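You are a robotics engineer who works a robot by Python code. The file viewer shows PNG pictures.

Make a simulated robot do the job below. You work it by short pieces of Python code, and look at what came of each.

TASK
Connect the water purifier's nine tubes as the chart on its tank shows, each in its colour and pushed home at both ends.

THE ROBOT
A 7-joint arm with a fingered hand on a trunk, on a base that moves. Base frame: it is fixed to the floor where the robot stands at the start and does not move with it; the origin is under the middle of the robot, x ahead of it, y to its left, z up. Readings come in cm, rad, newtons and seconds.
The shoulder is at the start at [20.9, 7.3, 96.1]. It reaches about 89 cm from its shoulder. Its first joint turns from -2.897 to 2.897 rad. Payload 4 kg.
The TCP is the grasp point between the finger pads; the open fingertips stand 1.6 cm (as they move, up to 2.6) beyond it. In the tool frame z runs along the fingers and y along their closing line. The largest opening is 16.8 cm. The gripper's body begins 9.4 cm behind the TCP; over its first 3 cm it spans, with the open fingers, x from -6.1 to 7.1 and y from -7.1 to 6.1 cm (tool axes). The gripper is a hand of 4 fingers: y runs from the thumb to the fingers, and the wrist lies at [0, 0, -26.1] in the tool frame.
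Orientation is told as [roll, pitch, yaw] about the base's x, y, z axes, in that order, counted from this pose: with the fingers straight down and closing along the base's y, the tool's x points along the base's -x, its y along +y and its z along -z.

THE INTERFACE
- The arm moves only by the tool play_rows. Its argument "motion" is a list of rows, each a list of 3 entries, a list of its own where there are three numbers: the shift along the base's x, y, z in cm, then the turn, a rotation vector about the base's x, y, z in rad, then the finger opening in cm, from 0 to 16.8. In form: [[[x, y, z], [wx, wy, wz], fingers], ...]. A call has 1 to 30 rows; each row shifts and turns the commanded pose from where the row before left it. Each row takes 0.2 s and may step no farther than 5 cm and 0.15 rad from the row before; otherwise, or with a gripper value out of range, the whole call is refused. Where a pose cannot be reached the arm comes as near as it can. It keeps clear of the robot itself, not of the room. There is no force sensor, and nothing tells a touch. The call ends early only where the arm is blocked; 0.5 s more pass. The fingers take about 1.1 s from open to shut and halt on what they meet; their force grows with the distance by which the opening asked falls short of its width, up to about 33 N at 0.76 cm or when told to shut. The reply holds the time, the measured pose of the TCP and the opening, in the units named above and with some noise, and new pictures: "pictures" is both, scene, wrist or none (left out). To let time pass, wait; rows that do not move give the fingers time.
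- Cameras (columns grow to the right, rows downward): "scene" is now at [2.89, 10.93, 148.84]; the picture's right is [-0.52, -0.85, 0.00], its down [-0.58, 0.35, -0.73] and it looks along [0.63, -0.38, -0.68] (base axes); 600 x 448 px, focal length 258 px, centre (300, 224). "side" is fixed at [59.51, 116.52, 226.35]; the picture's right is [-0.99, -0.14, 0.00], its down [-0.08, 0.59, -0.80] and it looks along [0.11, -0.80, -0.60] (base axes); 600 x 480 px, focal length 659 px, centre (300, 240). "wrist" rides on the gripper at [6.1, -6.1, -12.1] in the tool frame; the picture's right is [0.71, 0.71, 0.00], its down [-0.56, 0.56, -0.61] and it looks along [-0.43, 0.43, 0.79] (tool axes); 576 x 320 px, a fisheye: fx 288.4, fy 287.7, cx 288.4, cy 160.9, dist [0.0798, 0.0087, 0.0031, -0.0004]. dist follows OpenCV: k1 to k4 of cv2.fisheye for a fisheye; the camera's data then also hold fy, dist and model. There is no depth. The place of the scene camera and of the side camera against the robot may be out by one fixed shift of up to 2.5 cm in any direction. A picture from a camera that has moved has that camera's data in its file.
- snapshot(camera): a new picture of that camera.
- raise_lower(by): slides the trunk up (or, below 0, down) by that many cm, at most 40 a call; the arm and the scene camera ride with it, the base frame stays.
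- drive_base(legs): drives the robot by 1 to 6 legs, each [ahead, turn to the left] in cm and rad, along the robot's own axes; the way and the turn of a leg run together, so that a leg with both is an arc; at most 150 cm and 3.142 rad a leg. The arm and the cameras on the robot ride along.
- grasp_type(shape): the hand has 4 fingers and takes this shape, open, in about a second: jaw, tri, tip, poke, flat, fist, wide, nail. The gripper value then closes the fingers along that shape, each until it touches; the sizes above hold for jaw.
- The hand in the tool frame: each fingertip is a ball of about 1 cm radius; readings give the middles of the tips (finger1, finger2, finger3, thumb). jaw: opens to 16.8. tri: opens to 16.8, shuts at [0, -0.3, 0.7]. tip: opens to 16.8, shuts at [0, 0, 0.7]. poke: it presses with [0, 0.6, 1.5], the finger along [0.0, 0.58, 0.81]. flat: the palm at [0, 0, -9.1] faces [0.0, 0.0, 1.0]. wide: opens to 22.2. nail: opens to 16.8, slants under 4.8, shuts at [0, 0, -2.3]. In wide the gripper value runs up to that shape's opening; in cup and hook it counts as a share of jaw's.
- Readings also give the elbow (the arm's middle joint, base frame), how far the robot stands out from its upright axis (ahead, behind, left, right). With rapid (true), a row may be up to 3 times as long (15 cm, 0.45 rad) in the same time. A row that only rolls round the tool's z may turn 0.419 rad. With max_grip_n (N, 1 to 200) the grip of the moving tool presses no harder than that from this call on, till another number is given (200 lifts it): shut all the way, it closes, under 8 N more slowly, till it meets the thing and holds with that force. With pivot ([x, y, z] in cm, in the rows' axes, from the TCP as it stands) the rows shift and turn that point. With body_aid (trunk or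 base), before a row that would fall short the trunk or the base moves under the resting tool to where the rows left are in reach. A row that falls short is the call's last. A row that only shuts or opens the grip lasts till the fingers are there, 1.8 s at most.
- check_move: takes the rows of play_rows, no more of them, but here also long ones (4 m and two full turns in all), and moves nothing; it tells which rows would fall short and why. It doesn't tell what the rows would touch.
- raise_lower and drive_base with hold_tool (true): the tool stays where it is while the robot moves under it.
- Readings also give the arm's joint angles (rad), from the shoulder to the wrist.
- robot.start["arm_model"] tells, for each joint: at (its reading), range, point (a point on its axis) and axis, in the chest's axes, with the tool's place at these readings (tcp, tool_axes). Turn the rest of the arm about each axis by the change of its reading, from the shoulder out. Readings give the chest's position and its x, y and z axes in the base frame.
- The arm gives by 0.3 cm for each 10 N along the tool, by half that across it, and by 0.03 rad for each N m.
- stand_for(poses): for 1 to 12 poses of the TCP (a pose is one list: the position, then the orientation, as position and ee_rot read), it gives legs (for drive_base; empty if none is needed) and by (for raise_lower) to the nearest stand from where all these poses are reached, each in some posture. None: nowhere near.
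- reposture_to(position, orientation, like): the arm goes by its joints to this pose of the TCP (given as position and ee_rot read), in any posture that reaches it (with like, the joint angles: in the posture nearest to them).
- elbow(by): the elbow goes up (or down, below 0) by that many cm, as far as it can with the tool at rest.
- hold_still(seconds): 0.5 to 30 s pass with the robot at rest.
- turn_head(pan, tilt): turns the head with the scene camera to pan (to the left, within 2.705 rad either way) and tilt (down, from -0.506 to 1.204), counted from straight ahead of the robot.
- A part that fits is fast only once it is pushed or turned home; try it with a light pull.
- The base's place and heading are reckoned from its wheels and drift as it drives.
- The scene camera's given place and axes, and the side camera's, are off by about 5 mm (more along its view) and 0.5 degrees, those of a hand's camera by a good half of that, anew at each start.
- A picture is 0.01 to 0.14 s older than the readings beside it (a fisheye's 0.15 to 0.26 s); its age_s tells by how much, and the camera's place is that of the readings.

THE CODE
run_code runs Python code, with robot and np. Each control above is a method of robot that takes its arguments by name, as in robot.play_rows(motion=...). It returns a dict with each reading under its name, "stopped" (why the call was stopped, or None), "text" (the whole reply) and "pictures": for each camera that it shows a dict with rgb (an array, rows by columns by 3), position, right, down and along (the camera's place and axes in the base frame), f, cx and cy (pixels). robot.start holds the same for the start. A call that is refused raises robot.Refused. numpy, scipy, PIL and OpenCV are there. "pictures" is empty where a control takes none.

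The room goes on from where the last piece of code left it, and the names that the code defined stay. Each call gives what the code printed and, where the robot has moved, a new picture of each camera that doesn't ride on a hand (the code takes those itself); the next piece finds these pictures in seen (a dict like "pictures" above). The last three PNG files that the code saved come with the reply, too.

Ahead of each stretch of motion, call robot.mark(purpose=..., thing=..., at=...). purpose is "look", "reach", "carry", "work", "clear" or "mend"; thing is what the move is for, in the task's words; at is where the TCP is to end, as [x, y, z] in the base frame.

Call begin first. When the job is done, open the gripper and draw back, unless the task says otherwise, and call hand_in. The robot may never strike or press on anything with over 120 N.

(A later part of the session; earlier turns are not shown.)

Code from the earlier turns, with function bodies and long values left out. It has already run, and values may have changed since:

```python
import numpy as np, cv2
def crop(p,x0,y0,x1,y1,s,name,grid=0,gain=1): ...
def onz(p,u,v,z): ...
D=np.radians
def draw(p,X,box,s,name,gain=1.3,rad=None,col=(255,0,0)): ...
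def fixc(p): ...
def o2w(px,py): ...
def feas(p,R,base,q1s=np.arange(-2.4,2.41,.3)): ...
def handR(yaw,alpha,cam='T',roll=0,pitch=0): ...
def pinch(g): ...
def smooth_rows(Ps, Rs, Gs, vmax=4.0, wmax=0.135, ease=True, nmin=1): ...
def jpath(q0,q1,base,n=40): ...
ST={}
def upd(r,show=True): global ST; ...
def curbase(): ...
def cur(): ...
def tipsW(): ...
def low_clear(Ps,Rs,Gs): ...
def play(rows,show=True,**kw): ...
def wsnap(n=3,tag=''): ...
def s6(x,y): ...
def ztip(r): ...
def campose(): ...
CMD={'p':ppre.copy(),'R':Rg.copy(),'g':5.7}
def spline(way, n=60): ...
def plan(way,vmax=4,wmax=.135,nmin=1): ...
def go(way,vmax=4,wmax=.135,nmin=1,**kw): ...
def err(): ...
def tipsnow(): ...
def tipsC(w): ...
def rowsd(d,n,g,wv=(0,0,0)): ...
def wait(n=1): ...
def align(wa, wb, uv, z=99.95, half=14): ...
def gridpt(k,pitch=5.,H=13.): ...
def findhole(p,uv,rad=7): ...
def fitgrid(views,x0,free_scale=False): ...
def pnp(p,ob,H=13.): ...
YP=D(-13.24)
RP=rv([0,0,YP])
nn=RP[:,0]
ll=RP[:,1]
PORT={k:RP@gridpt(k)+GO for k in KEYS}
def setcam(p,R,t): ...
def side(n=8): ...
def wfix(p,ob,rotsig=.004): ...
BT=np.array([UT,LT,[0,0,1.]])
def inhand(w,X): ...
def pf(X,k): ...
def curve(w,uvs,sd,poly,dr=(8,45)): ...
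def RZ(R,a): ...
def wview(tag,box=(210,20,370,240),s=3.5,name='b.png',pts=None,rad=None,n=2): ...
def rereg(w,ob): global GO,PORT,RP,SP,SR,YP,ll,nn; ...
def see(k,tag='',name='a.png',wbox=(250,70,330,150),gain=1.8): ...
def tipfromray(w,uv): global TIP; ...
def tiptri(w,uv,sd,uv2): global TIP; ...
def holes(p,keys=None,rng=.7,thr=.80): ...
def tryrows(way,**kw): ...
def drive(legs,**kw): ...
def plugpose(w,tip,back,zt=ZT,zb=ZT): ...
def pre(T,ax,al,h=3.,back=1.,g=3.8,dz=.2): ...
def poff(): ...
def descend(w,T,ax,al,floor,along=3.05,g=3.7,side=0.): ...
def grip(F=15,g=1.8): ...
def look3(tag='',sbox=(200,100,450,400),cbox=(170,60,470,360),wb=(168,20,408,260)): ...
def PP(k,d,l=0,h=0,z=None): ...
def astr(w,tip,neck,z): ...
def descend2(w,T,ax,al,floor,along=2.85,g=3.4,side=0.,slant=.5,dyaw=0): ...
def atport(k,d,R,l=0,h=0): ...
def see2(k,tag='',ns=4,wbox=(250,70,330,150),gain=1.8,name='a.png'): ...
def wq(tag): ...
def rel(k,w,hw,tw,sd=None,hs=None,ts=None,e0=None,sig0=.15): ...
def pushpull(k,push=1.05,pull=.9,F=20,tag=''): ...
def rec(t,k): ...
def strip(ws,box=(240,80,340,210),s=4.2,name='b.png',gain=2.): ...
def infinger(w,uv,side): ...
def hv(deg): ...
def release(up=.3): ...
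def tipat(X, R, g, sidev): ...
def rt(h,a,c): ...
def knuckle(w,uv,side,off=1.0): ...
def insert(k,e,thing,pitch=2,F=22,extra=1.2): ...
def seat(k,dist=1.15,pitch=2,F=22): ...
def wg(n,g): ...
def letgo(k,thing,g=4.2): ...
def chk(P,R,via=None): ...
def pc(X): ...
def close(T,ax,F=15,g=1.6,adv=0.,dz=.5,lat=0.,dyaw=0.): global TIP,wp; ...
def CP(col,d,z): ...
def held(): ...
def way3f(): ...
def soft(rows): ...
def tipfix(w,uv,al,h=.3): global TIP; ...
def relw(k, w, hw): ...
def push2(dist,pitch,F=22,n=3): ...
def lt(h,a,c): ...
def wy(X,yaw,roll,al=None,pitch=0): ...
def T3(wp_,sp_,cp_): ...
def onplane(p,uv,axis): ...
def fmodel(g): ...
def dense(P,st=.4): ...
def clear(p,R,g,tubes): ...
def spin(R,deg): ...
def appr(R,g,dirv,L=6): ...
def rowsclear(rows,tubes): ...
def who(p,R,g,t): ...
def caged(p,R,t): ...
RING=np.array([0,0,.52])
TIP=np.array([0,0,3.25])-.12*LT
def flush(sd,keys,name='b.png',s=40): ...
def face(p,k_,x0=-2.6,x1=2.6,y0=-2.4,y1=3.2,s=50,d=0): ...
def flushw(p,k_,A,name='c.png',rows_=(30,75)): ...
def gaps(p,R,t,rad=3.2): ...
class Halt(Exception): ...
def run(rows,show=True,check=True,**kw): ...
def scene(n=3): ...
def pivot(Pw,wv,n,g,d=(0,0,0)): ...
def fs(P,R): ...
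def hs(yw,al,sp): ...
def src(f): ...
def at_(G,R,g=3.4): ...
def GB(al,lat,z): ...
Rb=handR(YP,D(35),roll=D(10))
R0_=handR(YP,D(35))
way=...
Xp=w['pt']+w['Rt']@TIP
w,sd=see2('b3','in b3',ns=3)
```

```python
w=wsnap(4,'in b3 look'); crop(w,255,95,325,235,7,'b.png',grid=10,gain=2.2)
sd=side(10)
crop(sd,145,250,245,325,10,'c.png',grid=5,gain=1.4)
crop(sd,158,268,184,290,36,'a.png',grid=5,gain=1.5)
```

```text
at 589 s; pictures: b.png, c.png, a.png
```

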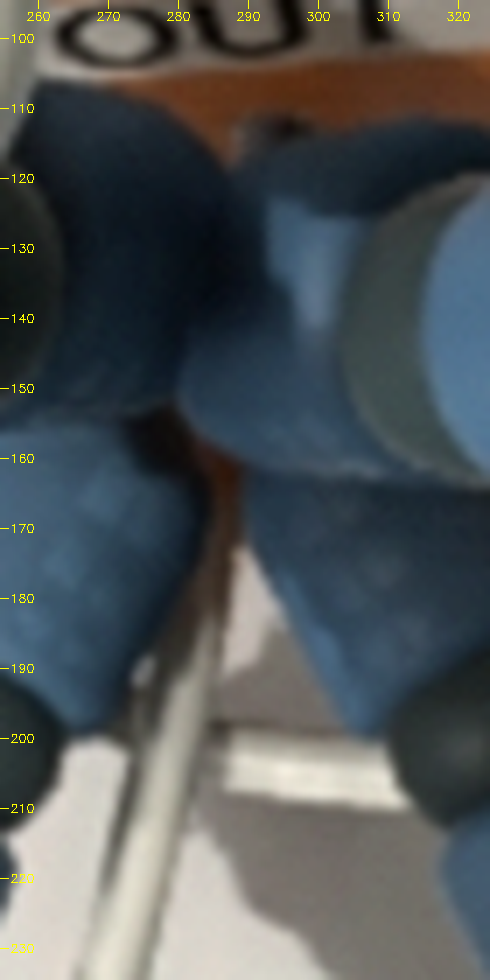

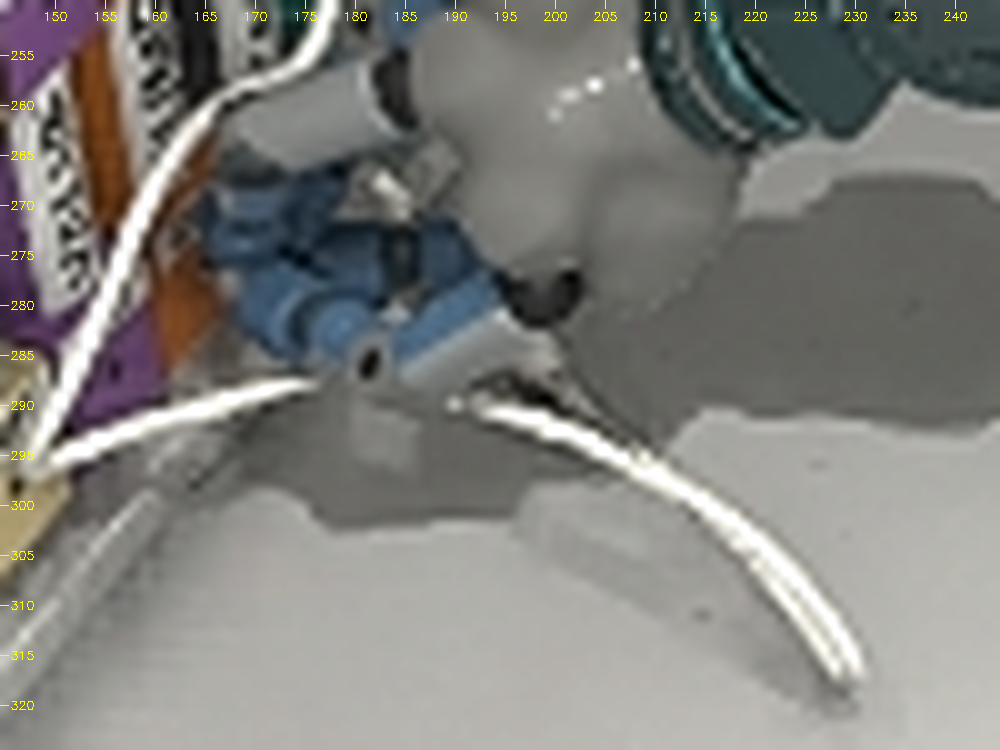

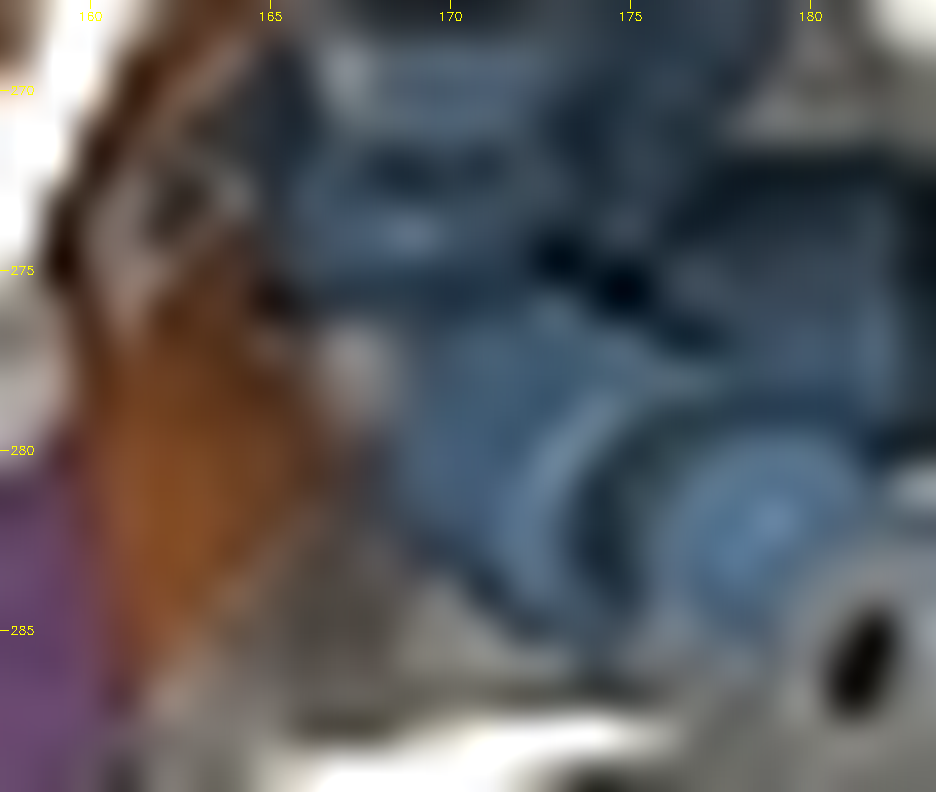

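```python
r=run(rowsd(.45*nn-.1*ll,2,1.5)+wait(1),show=False,check=False); w1=rec('deeper','b3'); held()
sd=side(8)
crop(sd,158,268,184,290,36,'a.png',grid=5,gain=1.5)
w=wsnap(3,'in b3 look'); crop(w,255,95,325,235,7,'b.png',grid=10,gain=2.2)
```

```text
deeper tip [ 0.58 -0.24  0.14] off [-0.34 -0.04 -0.02] chest [-0.05 -0.13  0.01] g 1.92 [[0.5, -0.59, 0.13], [-1.22, -1.14, 0.51], [-0.91, 0.95, 0.37], [0.88, 0.87, 0.25]]
t 589.9 d 2.11 g 1.92
at 590 s; pictures: scene, side, a.png, b.png
```

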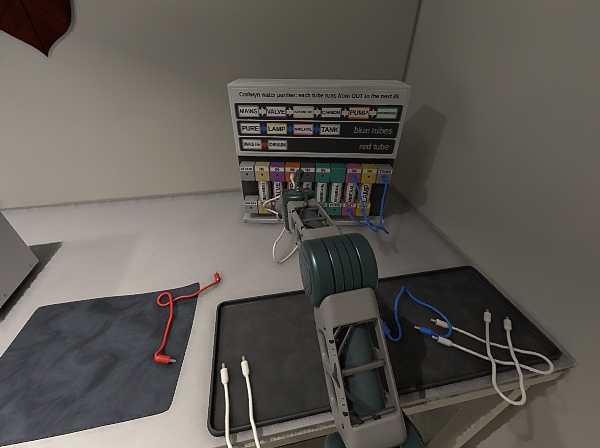

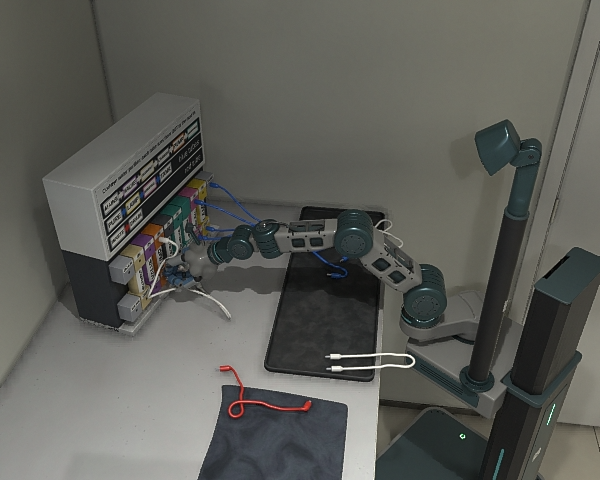

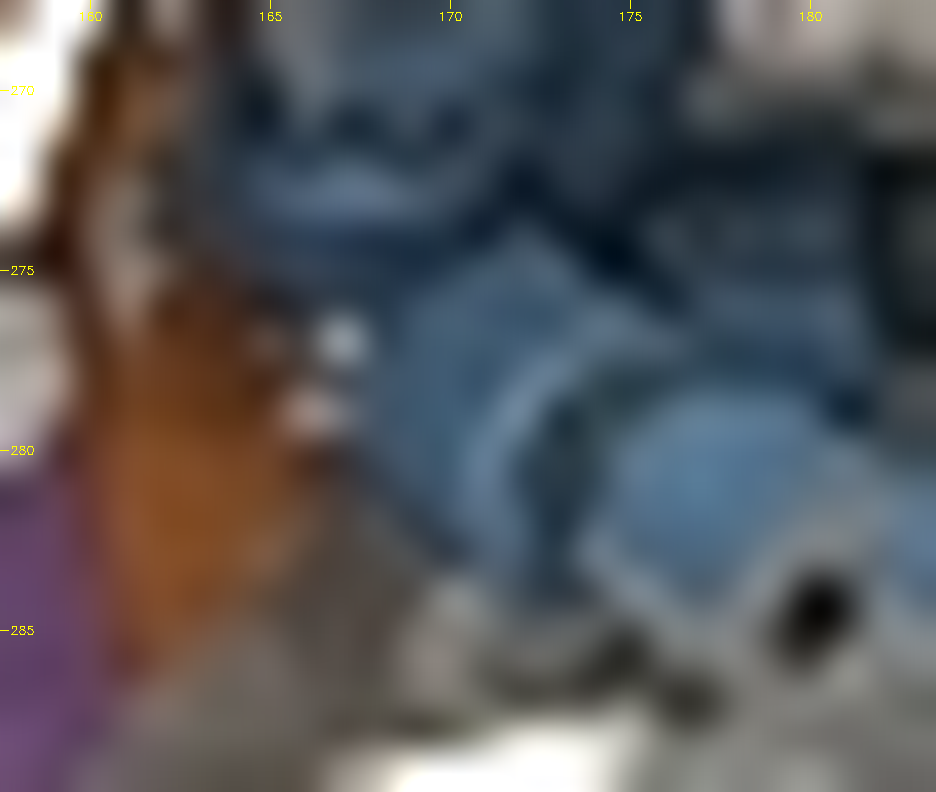

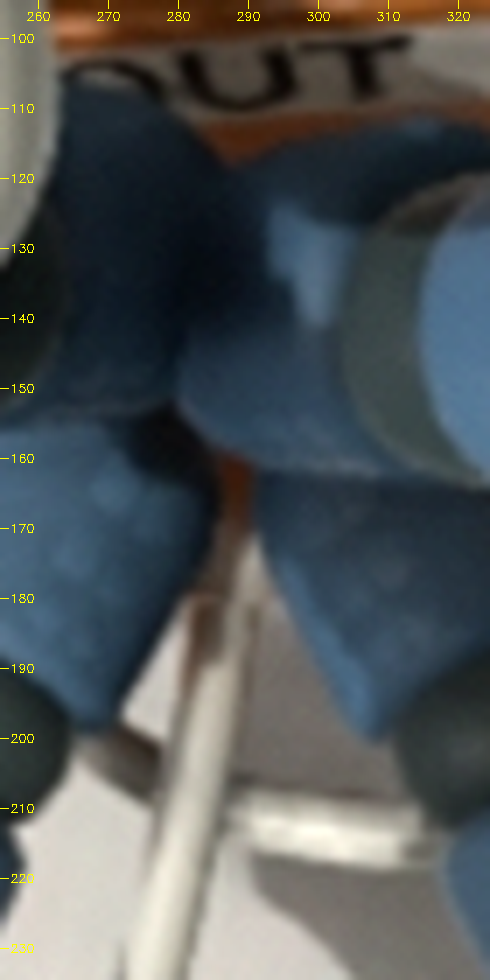

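```python
r=run(rowsd(-.2*nn+[0,0,.1],1,3.6)+rowsd(-.3*nn,1,3.6)+wg(2,3.6),show=False,check=False)
w=wsnap(3,'in b3 open'); crop(w,240,90,340,240,6.5,'b.png',grid=10,gain=2.0)
sd=side(8)
crop(sd,145,250,245,325,10,'c.png',grid=5,gain=1.4)
```

```text
at 592 s; pictures: scene, side, b.png, c.png
```

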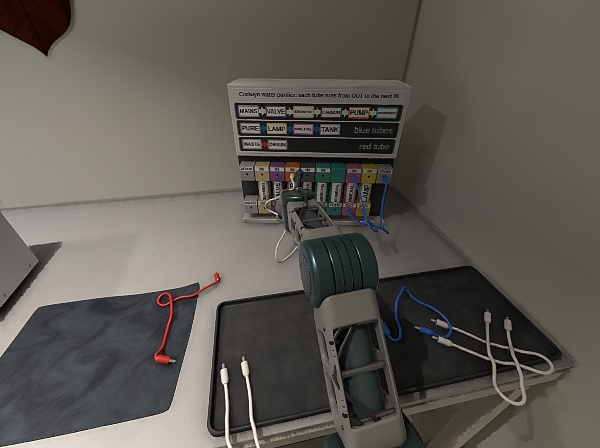

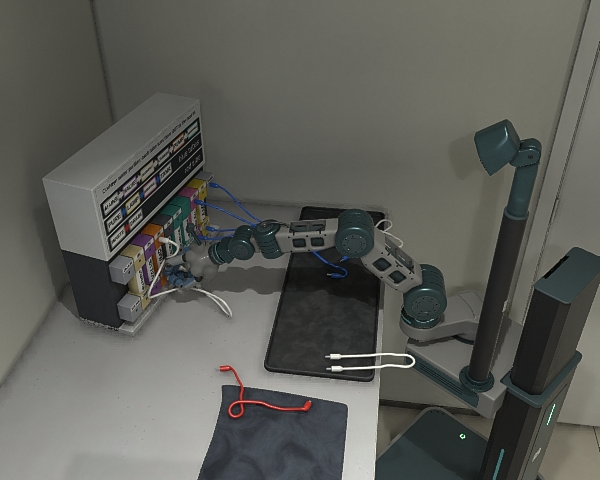

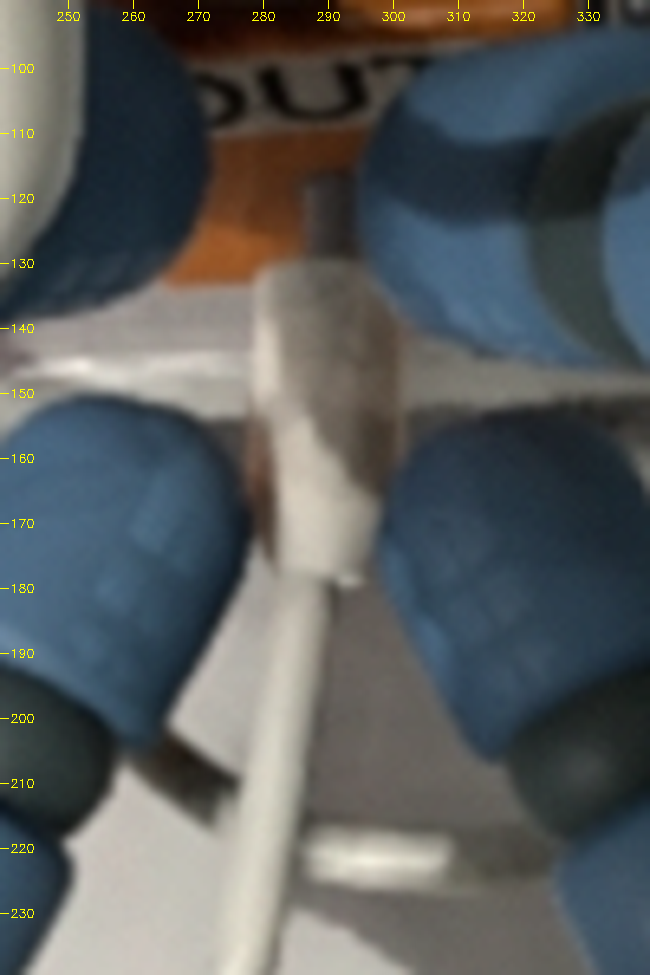

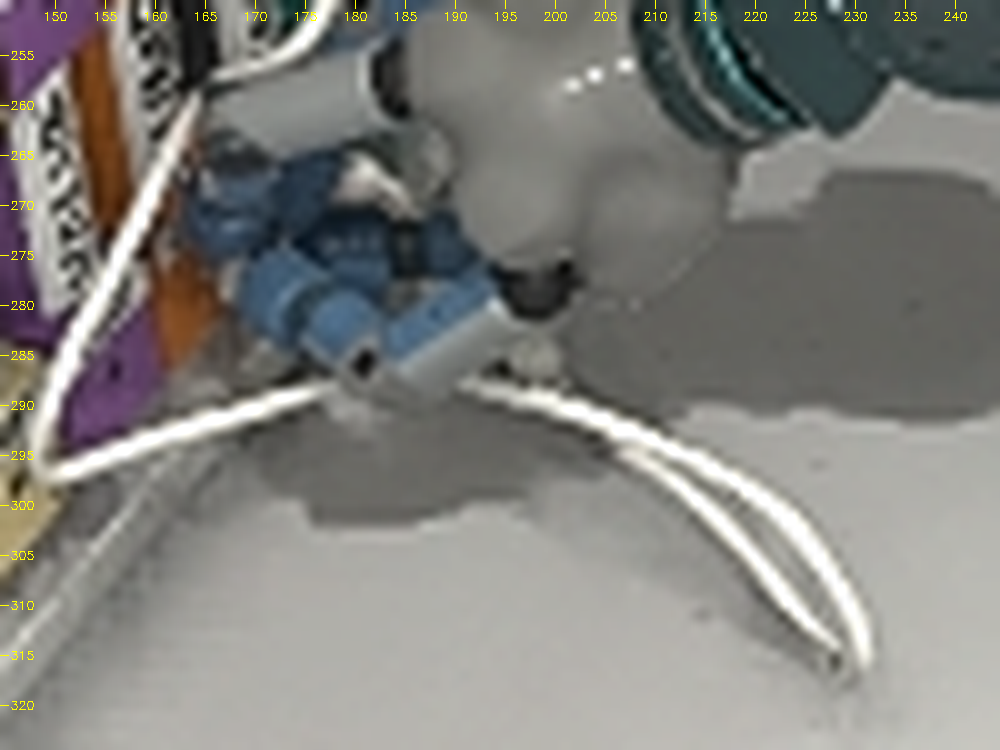

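```python
print(ST['gripper_width'],(np.array(ST['fingertips'])@BT.T).round(2).tolist(),RP.T@(w['pt']-CMD['p']))
ob=holes(w,['b0','b1','b5','b6']); print(ob); 
wf=wfix(w,ob) if len(ob)>=2 else w
for nm,uv in [('mouth',(290.3,118)),('front',(290,133)),('rear',(289,166)),('neck',(287,178))]:
    print(nm,pf(onz(wf,*uv,106.0),'b3').round(2),pf(onz(w,*uv,106.0),'b3').round(2))
print([pf(x,'b3').round(2).tolist() for x in tipsC(w)])
print(RING)
```

```text
3.75 [[1.67, -1.74, 0.59], [-1.98, -1.91, 0.75], [-1.81, 1.8, 0.6], [2.05, 1.98, 0.7]] [ 0.09 -0.07 -0.02]
{'b0': array([ 99.39, 137.75]), 'b5': array([455.19, 109.76]), 'b6': array([525.76, 108.07])}
mouth [ 0.07  0.07 -0.05] [ 0.03 -0.16 -0.05]
front [-0.92  0.09 -0.05] [-0.96 -0.13 -0.05]
rear [-2.97  0.15 -0.05] [-3.01 -0.07 -0.05]
neck [-3.67  0.27 -0.05] [-3.72  0.05 -0.05]
[[-1.23, -2.2, 2.61], [-3.19, -1.83, -0.45], [-3.21, 1.78, 0.41], [-0.91, 1.42, 3.5]]
[0.   0.   0.52]
at 592 s; pictures: none, as the robot has not moved
```

```python
w=wsnap(3,'in b3 open2'); draw(w,tipsC(w),(240,90,340,240),6.5,'b.png',2.0)
sd=side(8)
crop(sd,145,250,245,325,10,'c.png',grid=5,gain=1.4)
```

```text
at 592 s; pictures: b.png, c.png
```

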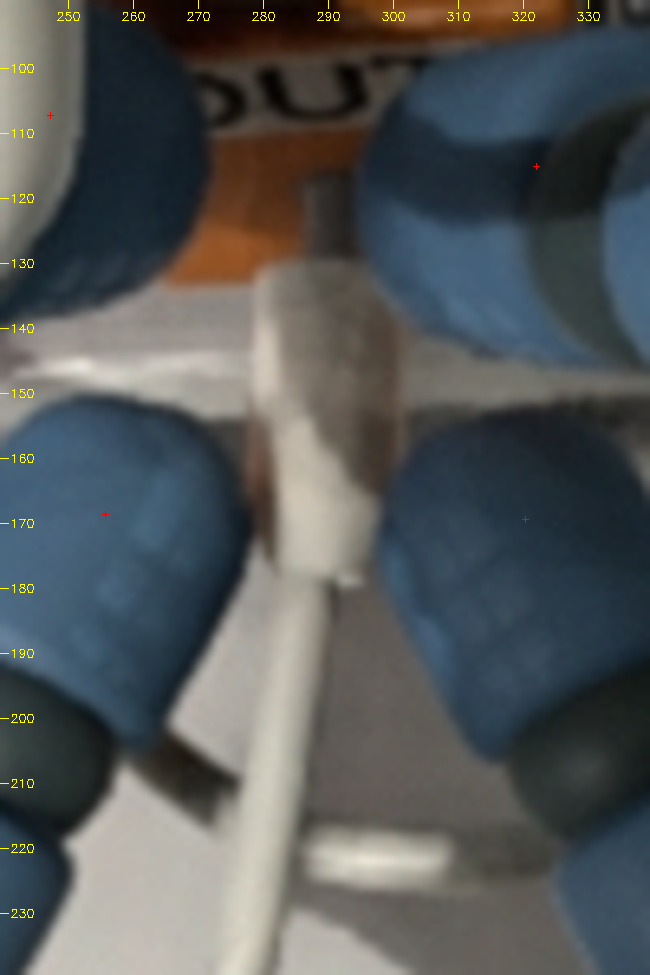

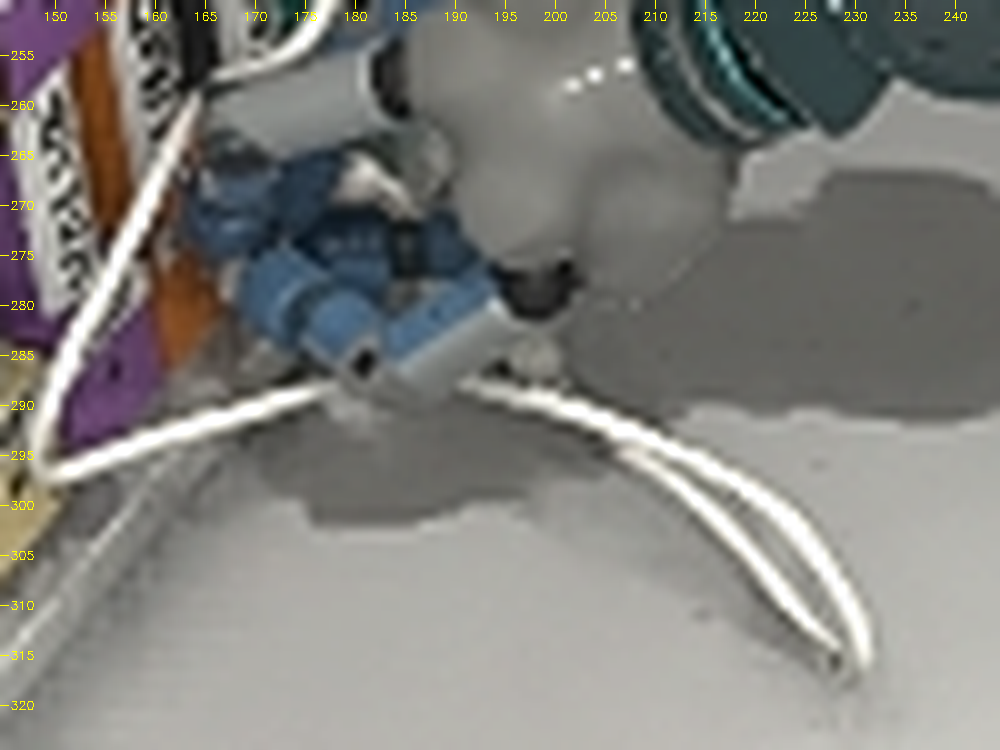

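```python
r=robot.hold_still(seconds=.5); print(r['gripper_width'],(np.array(r['fingertips'])@BT.T).round(2).tolist())
w=wsnap(2,'in b3 open3'); draw(w,tipsC(w),(240,90,340,240),6.5,'b.png',2.0); print(w.get('age_s'))
sd=side(8)
crop(sd,145,250,245,325,10,'c.png',grid=5,gain=1.4)
```

```text
2.99 [[1.27, -1.29, 0.36], [-1.31, -1.35, 0.4], [-1.29, 1.39, 0.54], [1.55, 1.51, 0.44]]
0.219
at 592 s; pictures: scene, side, b.png, c.png
```

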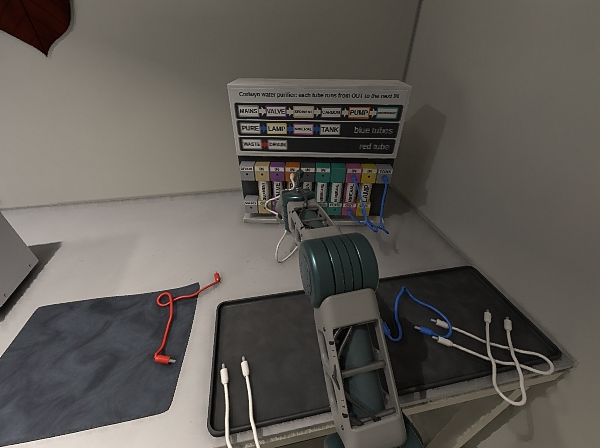

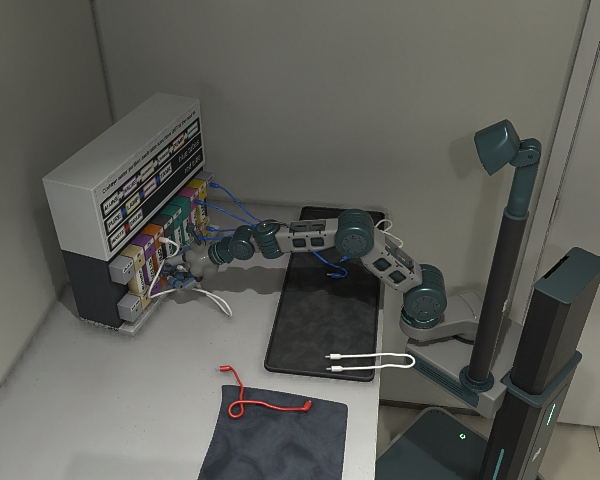

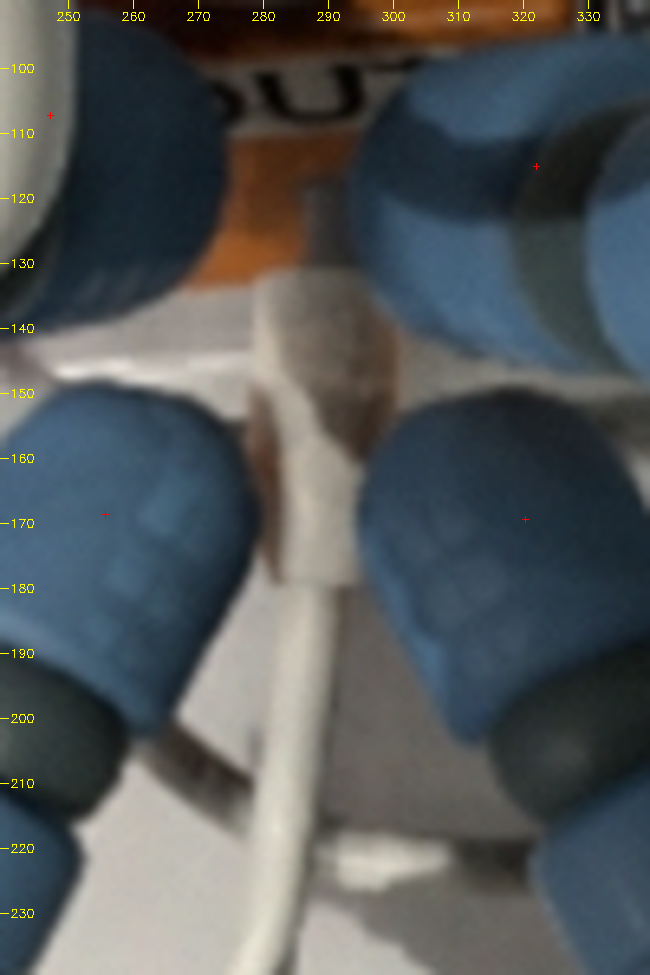

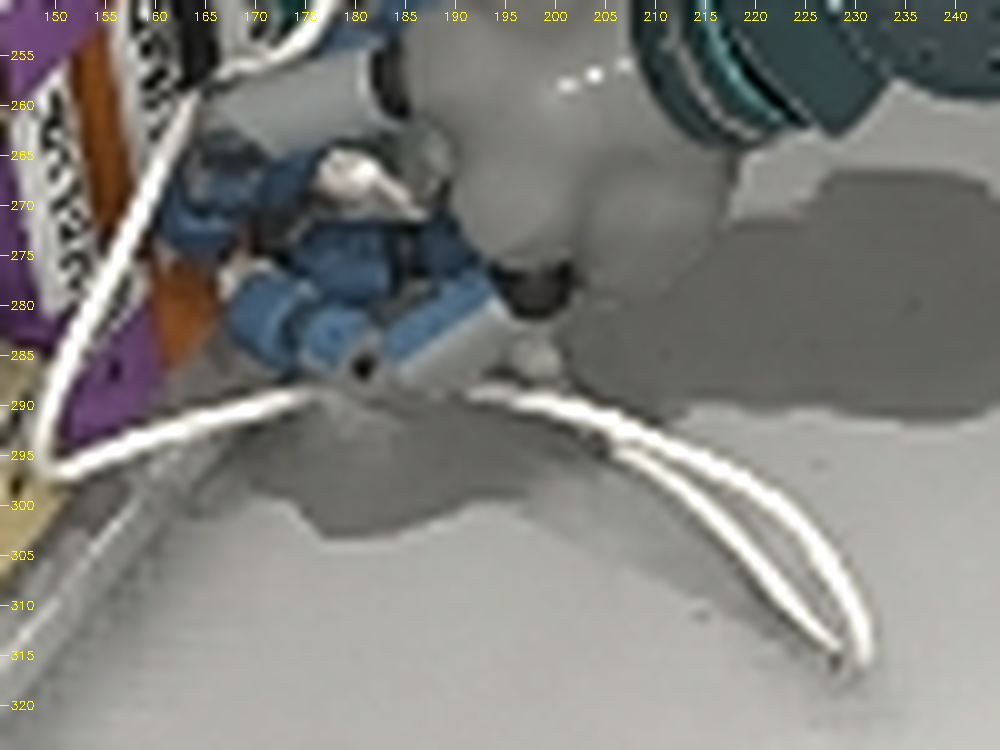

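```python
for i in range(2):
    r=robot.hold_still(seconds=.5); print(r['t'],r['gripper_width'],(np.array(r['fingertips'])@BT.T).round(2).tolist())
ST.update(r)
w=wsnap(2,'in b3 open3'); draw(w,tipsC(w),(240,90,340,240),6.5,'b.png',2.0); print(w.get('age_s'))
```

```text
592.9 2.79 [[1.48, -1.56, 0.63], [-1.59, -1.59, 0.63], [-1.58, 1.46, 0.56], [1.64, 1.57, 0.68]]
593.4 2.79 [[1.48, -1.56, 0.63], [-1.59, -1.59, 0.63], [-1.58, 1.46, 0.56], [1.64, 1.57, 0.68]]
0.236
at 593 s; pictures: scene, side, b.png
```

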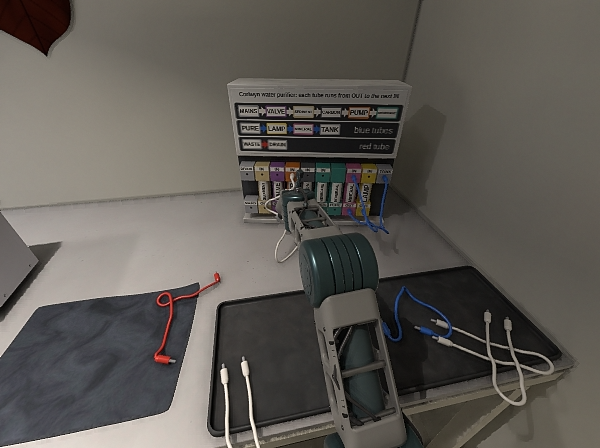

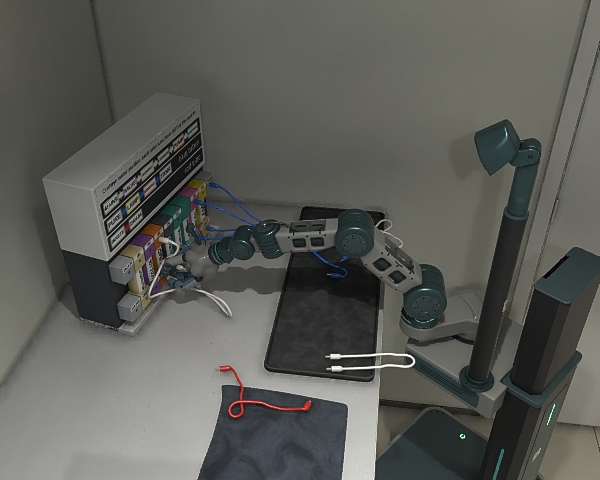

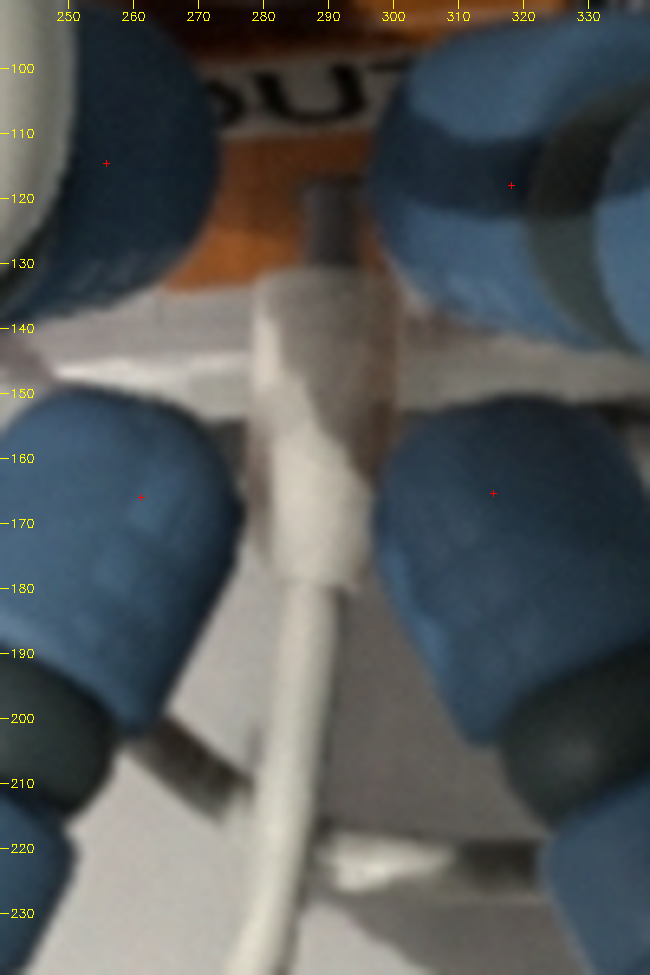

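```python
robot.mark(purpose='reach',thing='white tube, plug in PUMP OUT (four-finger grip)',at=[float(x) for x in PP('b3',3.3)])
r=run(wg(1,4.0),show=False,check=False); print(r['gripper_width'],(np.array(r['fingertips'])@BT.T).round(2).tolist())
if r['gripper_width']>3.2:
    off=w['pt']-CMD['p']; Rq=handR(YP,D(20)); Rm=handR(YP,D(27),roll=D(5))
    pq=PP('b3',2.85,l=-.06,h=-.1)-Rq@RING-off
    pm=PP('b3',2.6,l=-.1,h=.75)-Rm@RING-off
    r=go([(pm,Rm,4.0),(pq,Rq,4.0)],vmax=.6,wmax=.06)
    r=run(wg(1,4.0),show=False,check=False)
    w=wsnap(2,'ring b3'); draw(w,tipsC(w),(240,90,340,240),6.5,'b.png',2.0); print([pf(x,'b3').round(2).tolist() for x in tipsC(w)])
    sd=side(6); crop(sd,145,250,245,325,10,'c.png',grid=5,gain=1.4)
```

```text
4.12 [[2.01, -1.85, 0.66], [-2.1, -2.11, 0.54], [-2.14, 2.16, 0.64], [2.24, 2.2, 0.69]]
t 596.4 p [110.28, -19.6, 106.25] e [-1.1, 0.732, 1.66] g 3.91 q [-1.175, 0.419, 0.712, 1.442, 0.337, -0.206, 2.546] chest [21.98, -21.46, 110.08]  
[[-1.87, -2.37, 1.82], [-3.3, -2.26, -2.04], [-3.42, 1.96, -2.15], [-1.87, 1.87, 1.84]]
at 599 s; pictures: scene, side, b.png, c.png
```

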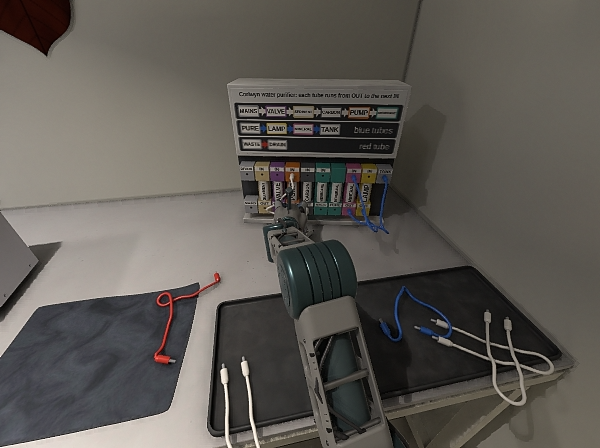

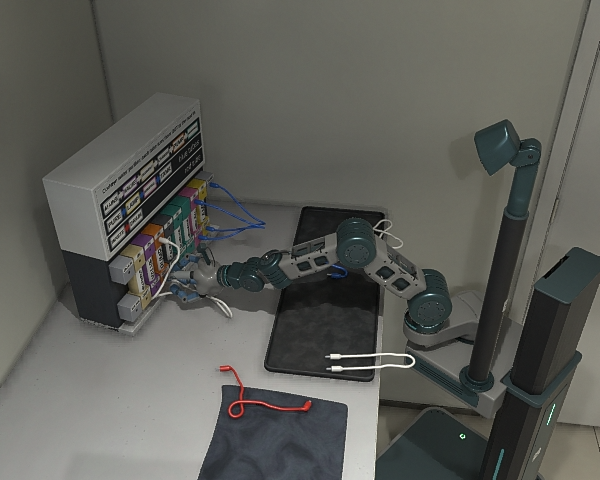

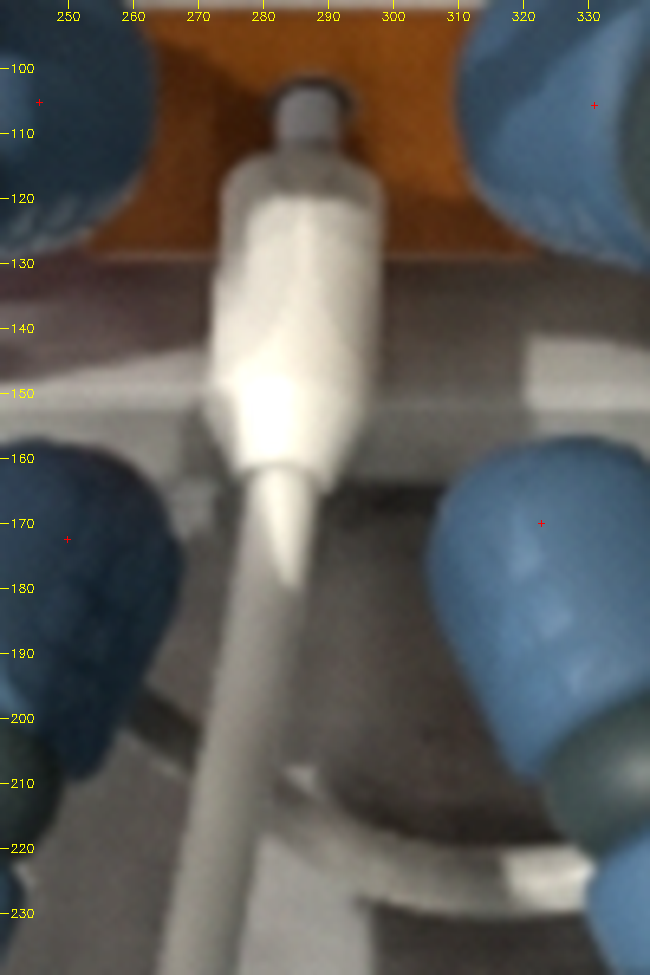

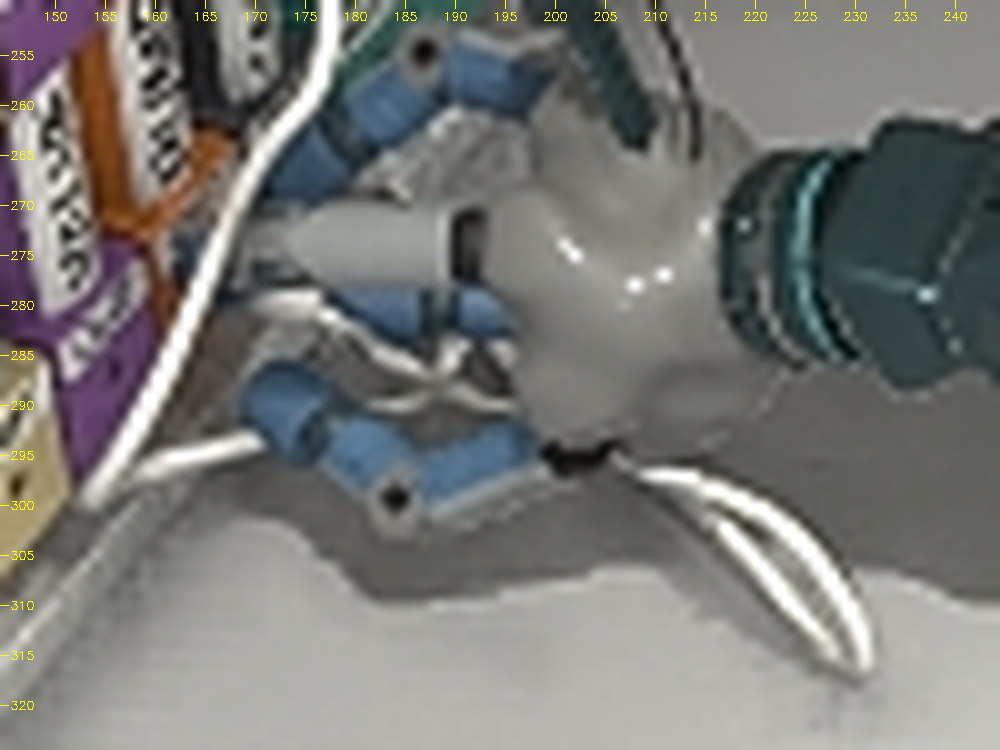

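```python
robot.mark(purpose='work',thing='white tube, plug into PUMP OUT',at=[float(x) for x in PP('b3',2.3)])
r=run(rowsd(.12*ll+[0,0,.08],1,2.2)+wg(1,.3)+wg(2,.3),show=False,check=False,max_grip_n=12)
TIP=RING+np.array([0,0,0.])
w1=rec('grip','b3')
def pitchrows(da,d,n,g):
    P=CMD['p']+CMD['R']@RING; return pivot(P,-ll*D(da),n,g,d)
r=run(pitchrows(8,.45*nn,3,.3)+wg(1,.3),show=False,check=False,max_grip_n=30); w2=rec('push',"b3")
print(np.degrees(np.arcsin(-CMD['R'][2,2])))
w=wsnap(2,'ring b3'); draw(w,[PORT['b3']],(240,90,340,240),6.5,'b.png',2.0)
```

```text
grip tip [-3.02 -0.07 -0.06] off [-0.05 -0.19 -0.05] chest [-0.01 -0.13  0.01] g 2.68 [[0.84, -0.81, 0.12], [-1.12, -1.0, 0.35], [-1.1, 1.2, 0.33], [1.02, 1.09, 0.15]]
push tip [-2.89 -0.02 -0.16] off [-0.37 -0.14 -0.13] chest [-0.05 -0.13  0.01] g 2.4 [[0.69, -0.71, 0.24], [-0.88, -0.89, 0.21], [-1.07, 1.03, 0.35], [0.82, 0.78, 0.14]]
12.000000000000046
at 602 s; pictures: scene, side, b.png
```

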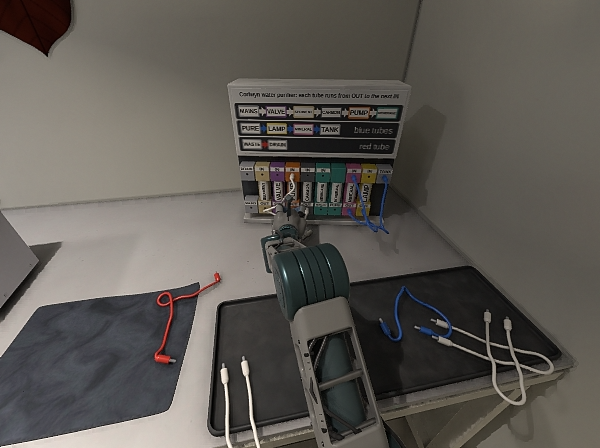

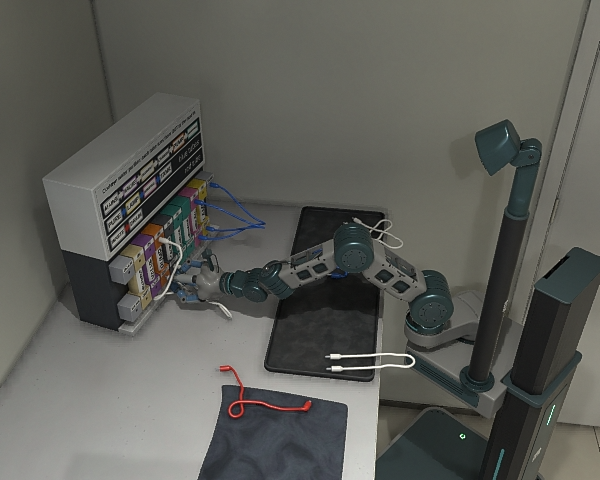

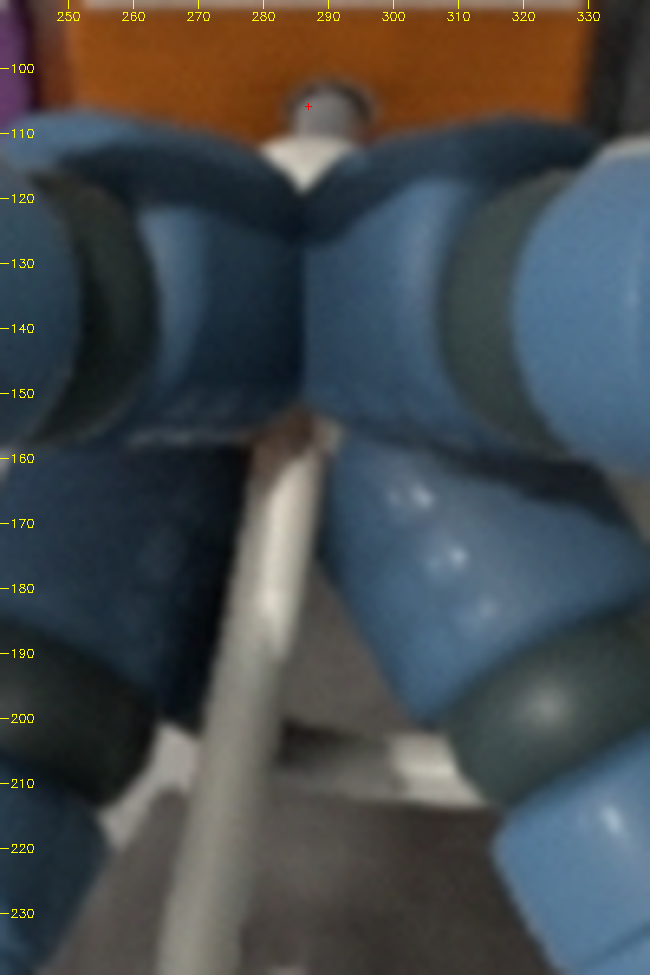

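```python
r=run(rowsd(-.22*ll+[0,0,.15]+.2*nn,1,.3)+pitchrows(4,.55*nn,2,.3)[0:0]+rowsd(.55*nn,2,.3)+wg(1,.3),show=False,check=False,max_grip_n=30); w2=rec('push',"b3")
w=wsnap(2,'ring b3'); draw(w,[PORT['b3']],(240,90,340,240),6.5,'b.png',2.0)
```

```text
push tip [-2.67 -0.02 -0.15] off [-0.9   0.08 -0.28] chest [-0.26 -0.13  0.09] g 2.4 [[0.69, -0.71, 0.24], [-0.88, -0.89, 0.21], [-1.07, 1.03, 0.35], [0.76, 0.66, 0.03]]
at 603 s; pictures: scene, side, b.png
```

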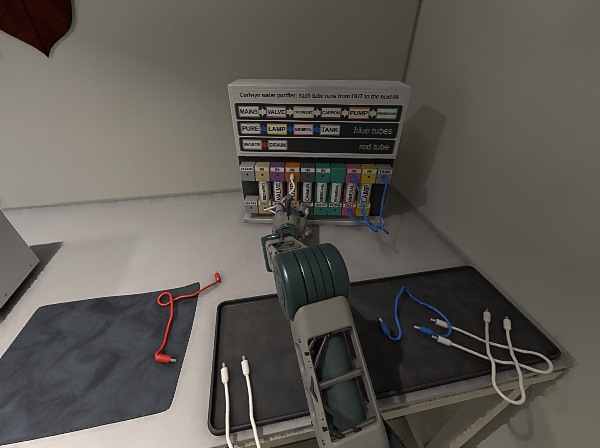

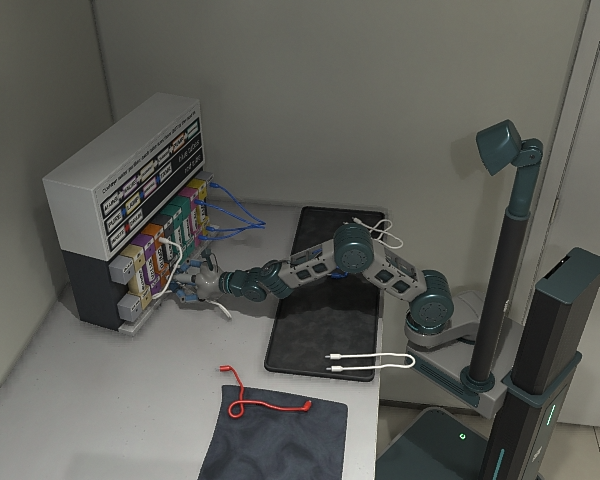

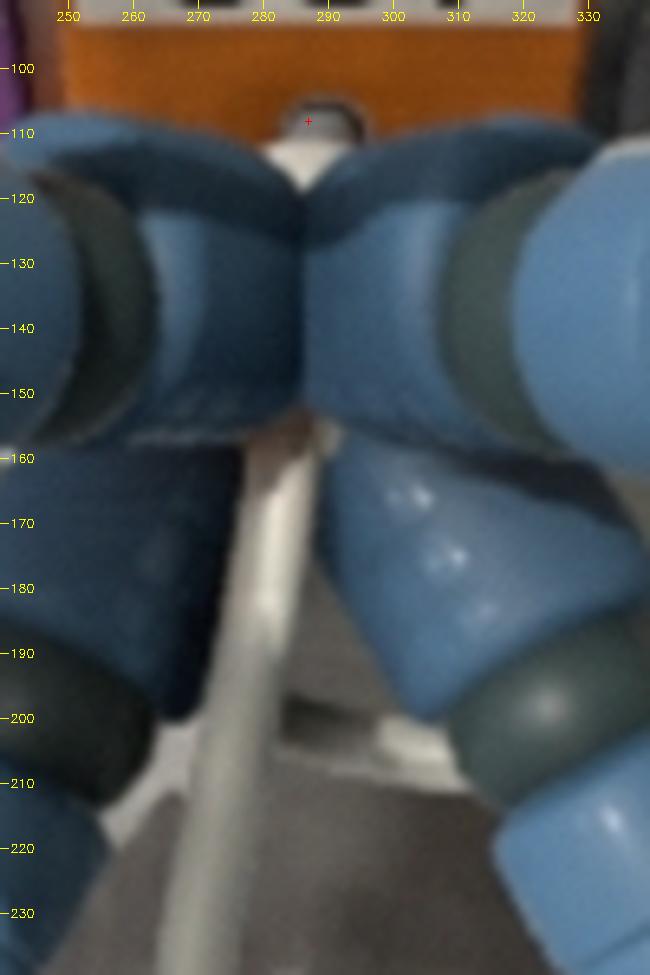

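```python
r=run(pitchrows(10,-.55*nn+.05*ll+[0,0,-.05],3,.3)+wg(1,.3),show=False,check=False,max_grip_n=30); w2=rec('level',"b3")
r=run(rowsd(.9*nn,3,.3)+wg(1,.3),show=False,check=False,max_grip_n=30); w2=rec('push',"b3")
w=wsnap(2,'ring b3'); draw(w,[PORT['b3']],(240,70,340,220),6.5,'b.png',2.0)
sd=side(6); crop(sd,145,250,245,325,10,'c.png',grid=5,gain=1.4)
```

```text
level tip [-2.89 -0.02 -0.1 ] off [-0.57  0.02 -0.17] chest [-0.05 -0.12  0.13] g 2.3 [[0.69, -0.71, 0.24], [-1.04, -1.03, 0.28], [-1.07, 1.03, 0.35], [0.76, 0.66, 0.03]]
push tip [-2.63  0.07 -0.01] off [-1.21  0.12 -0.09] chest [-0.28 -0.14  0.11] g 2.12 [[0.81, -0.74, 0.33], [-1.1, -1.1, 0.3], [-1.07, 1.03, 0.35], [0.97, 0.94, 0.18]]
at 605 s; pictures: scene, side, b.png, c.png
```

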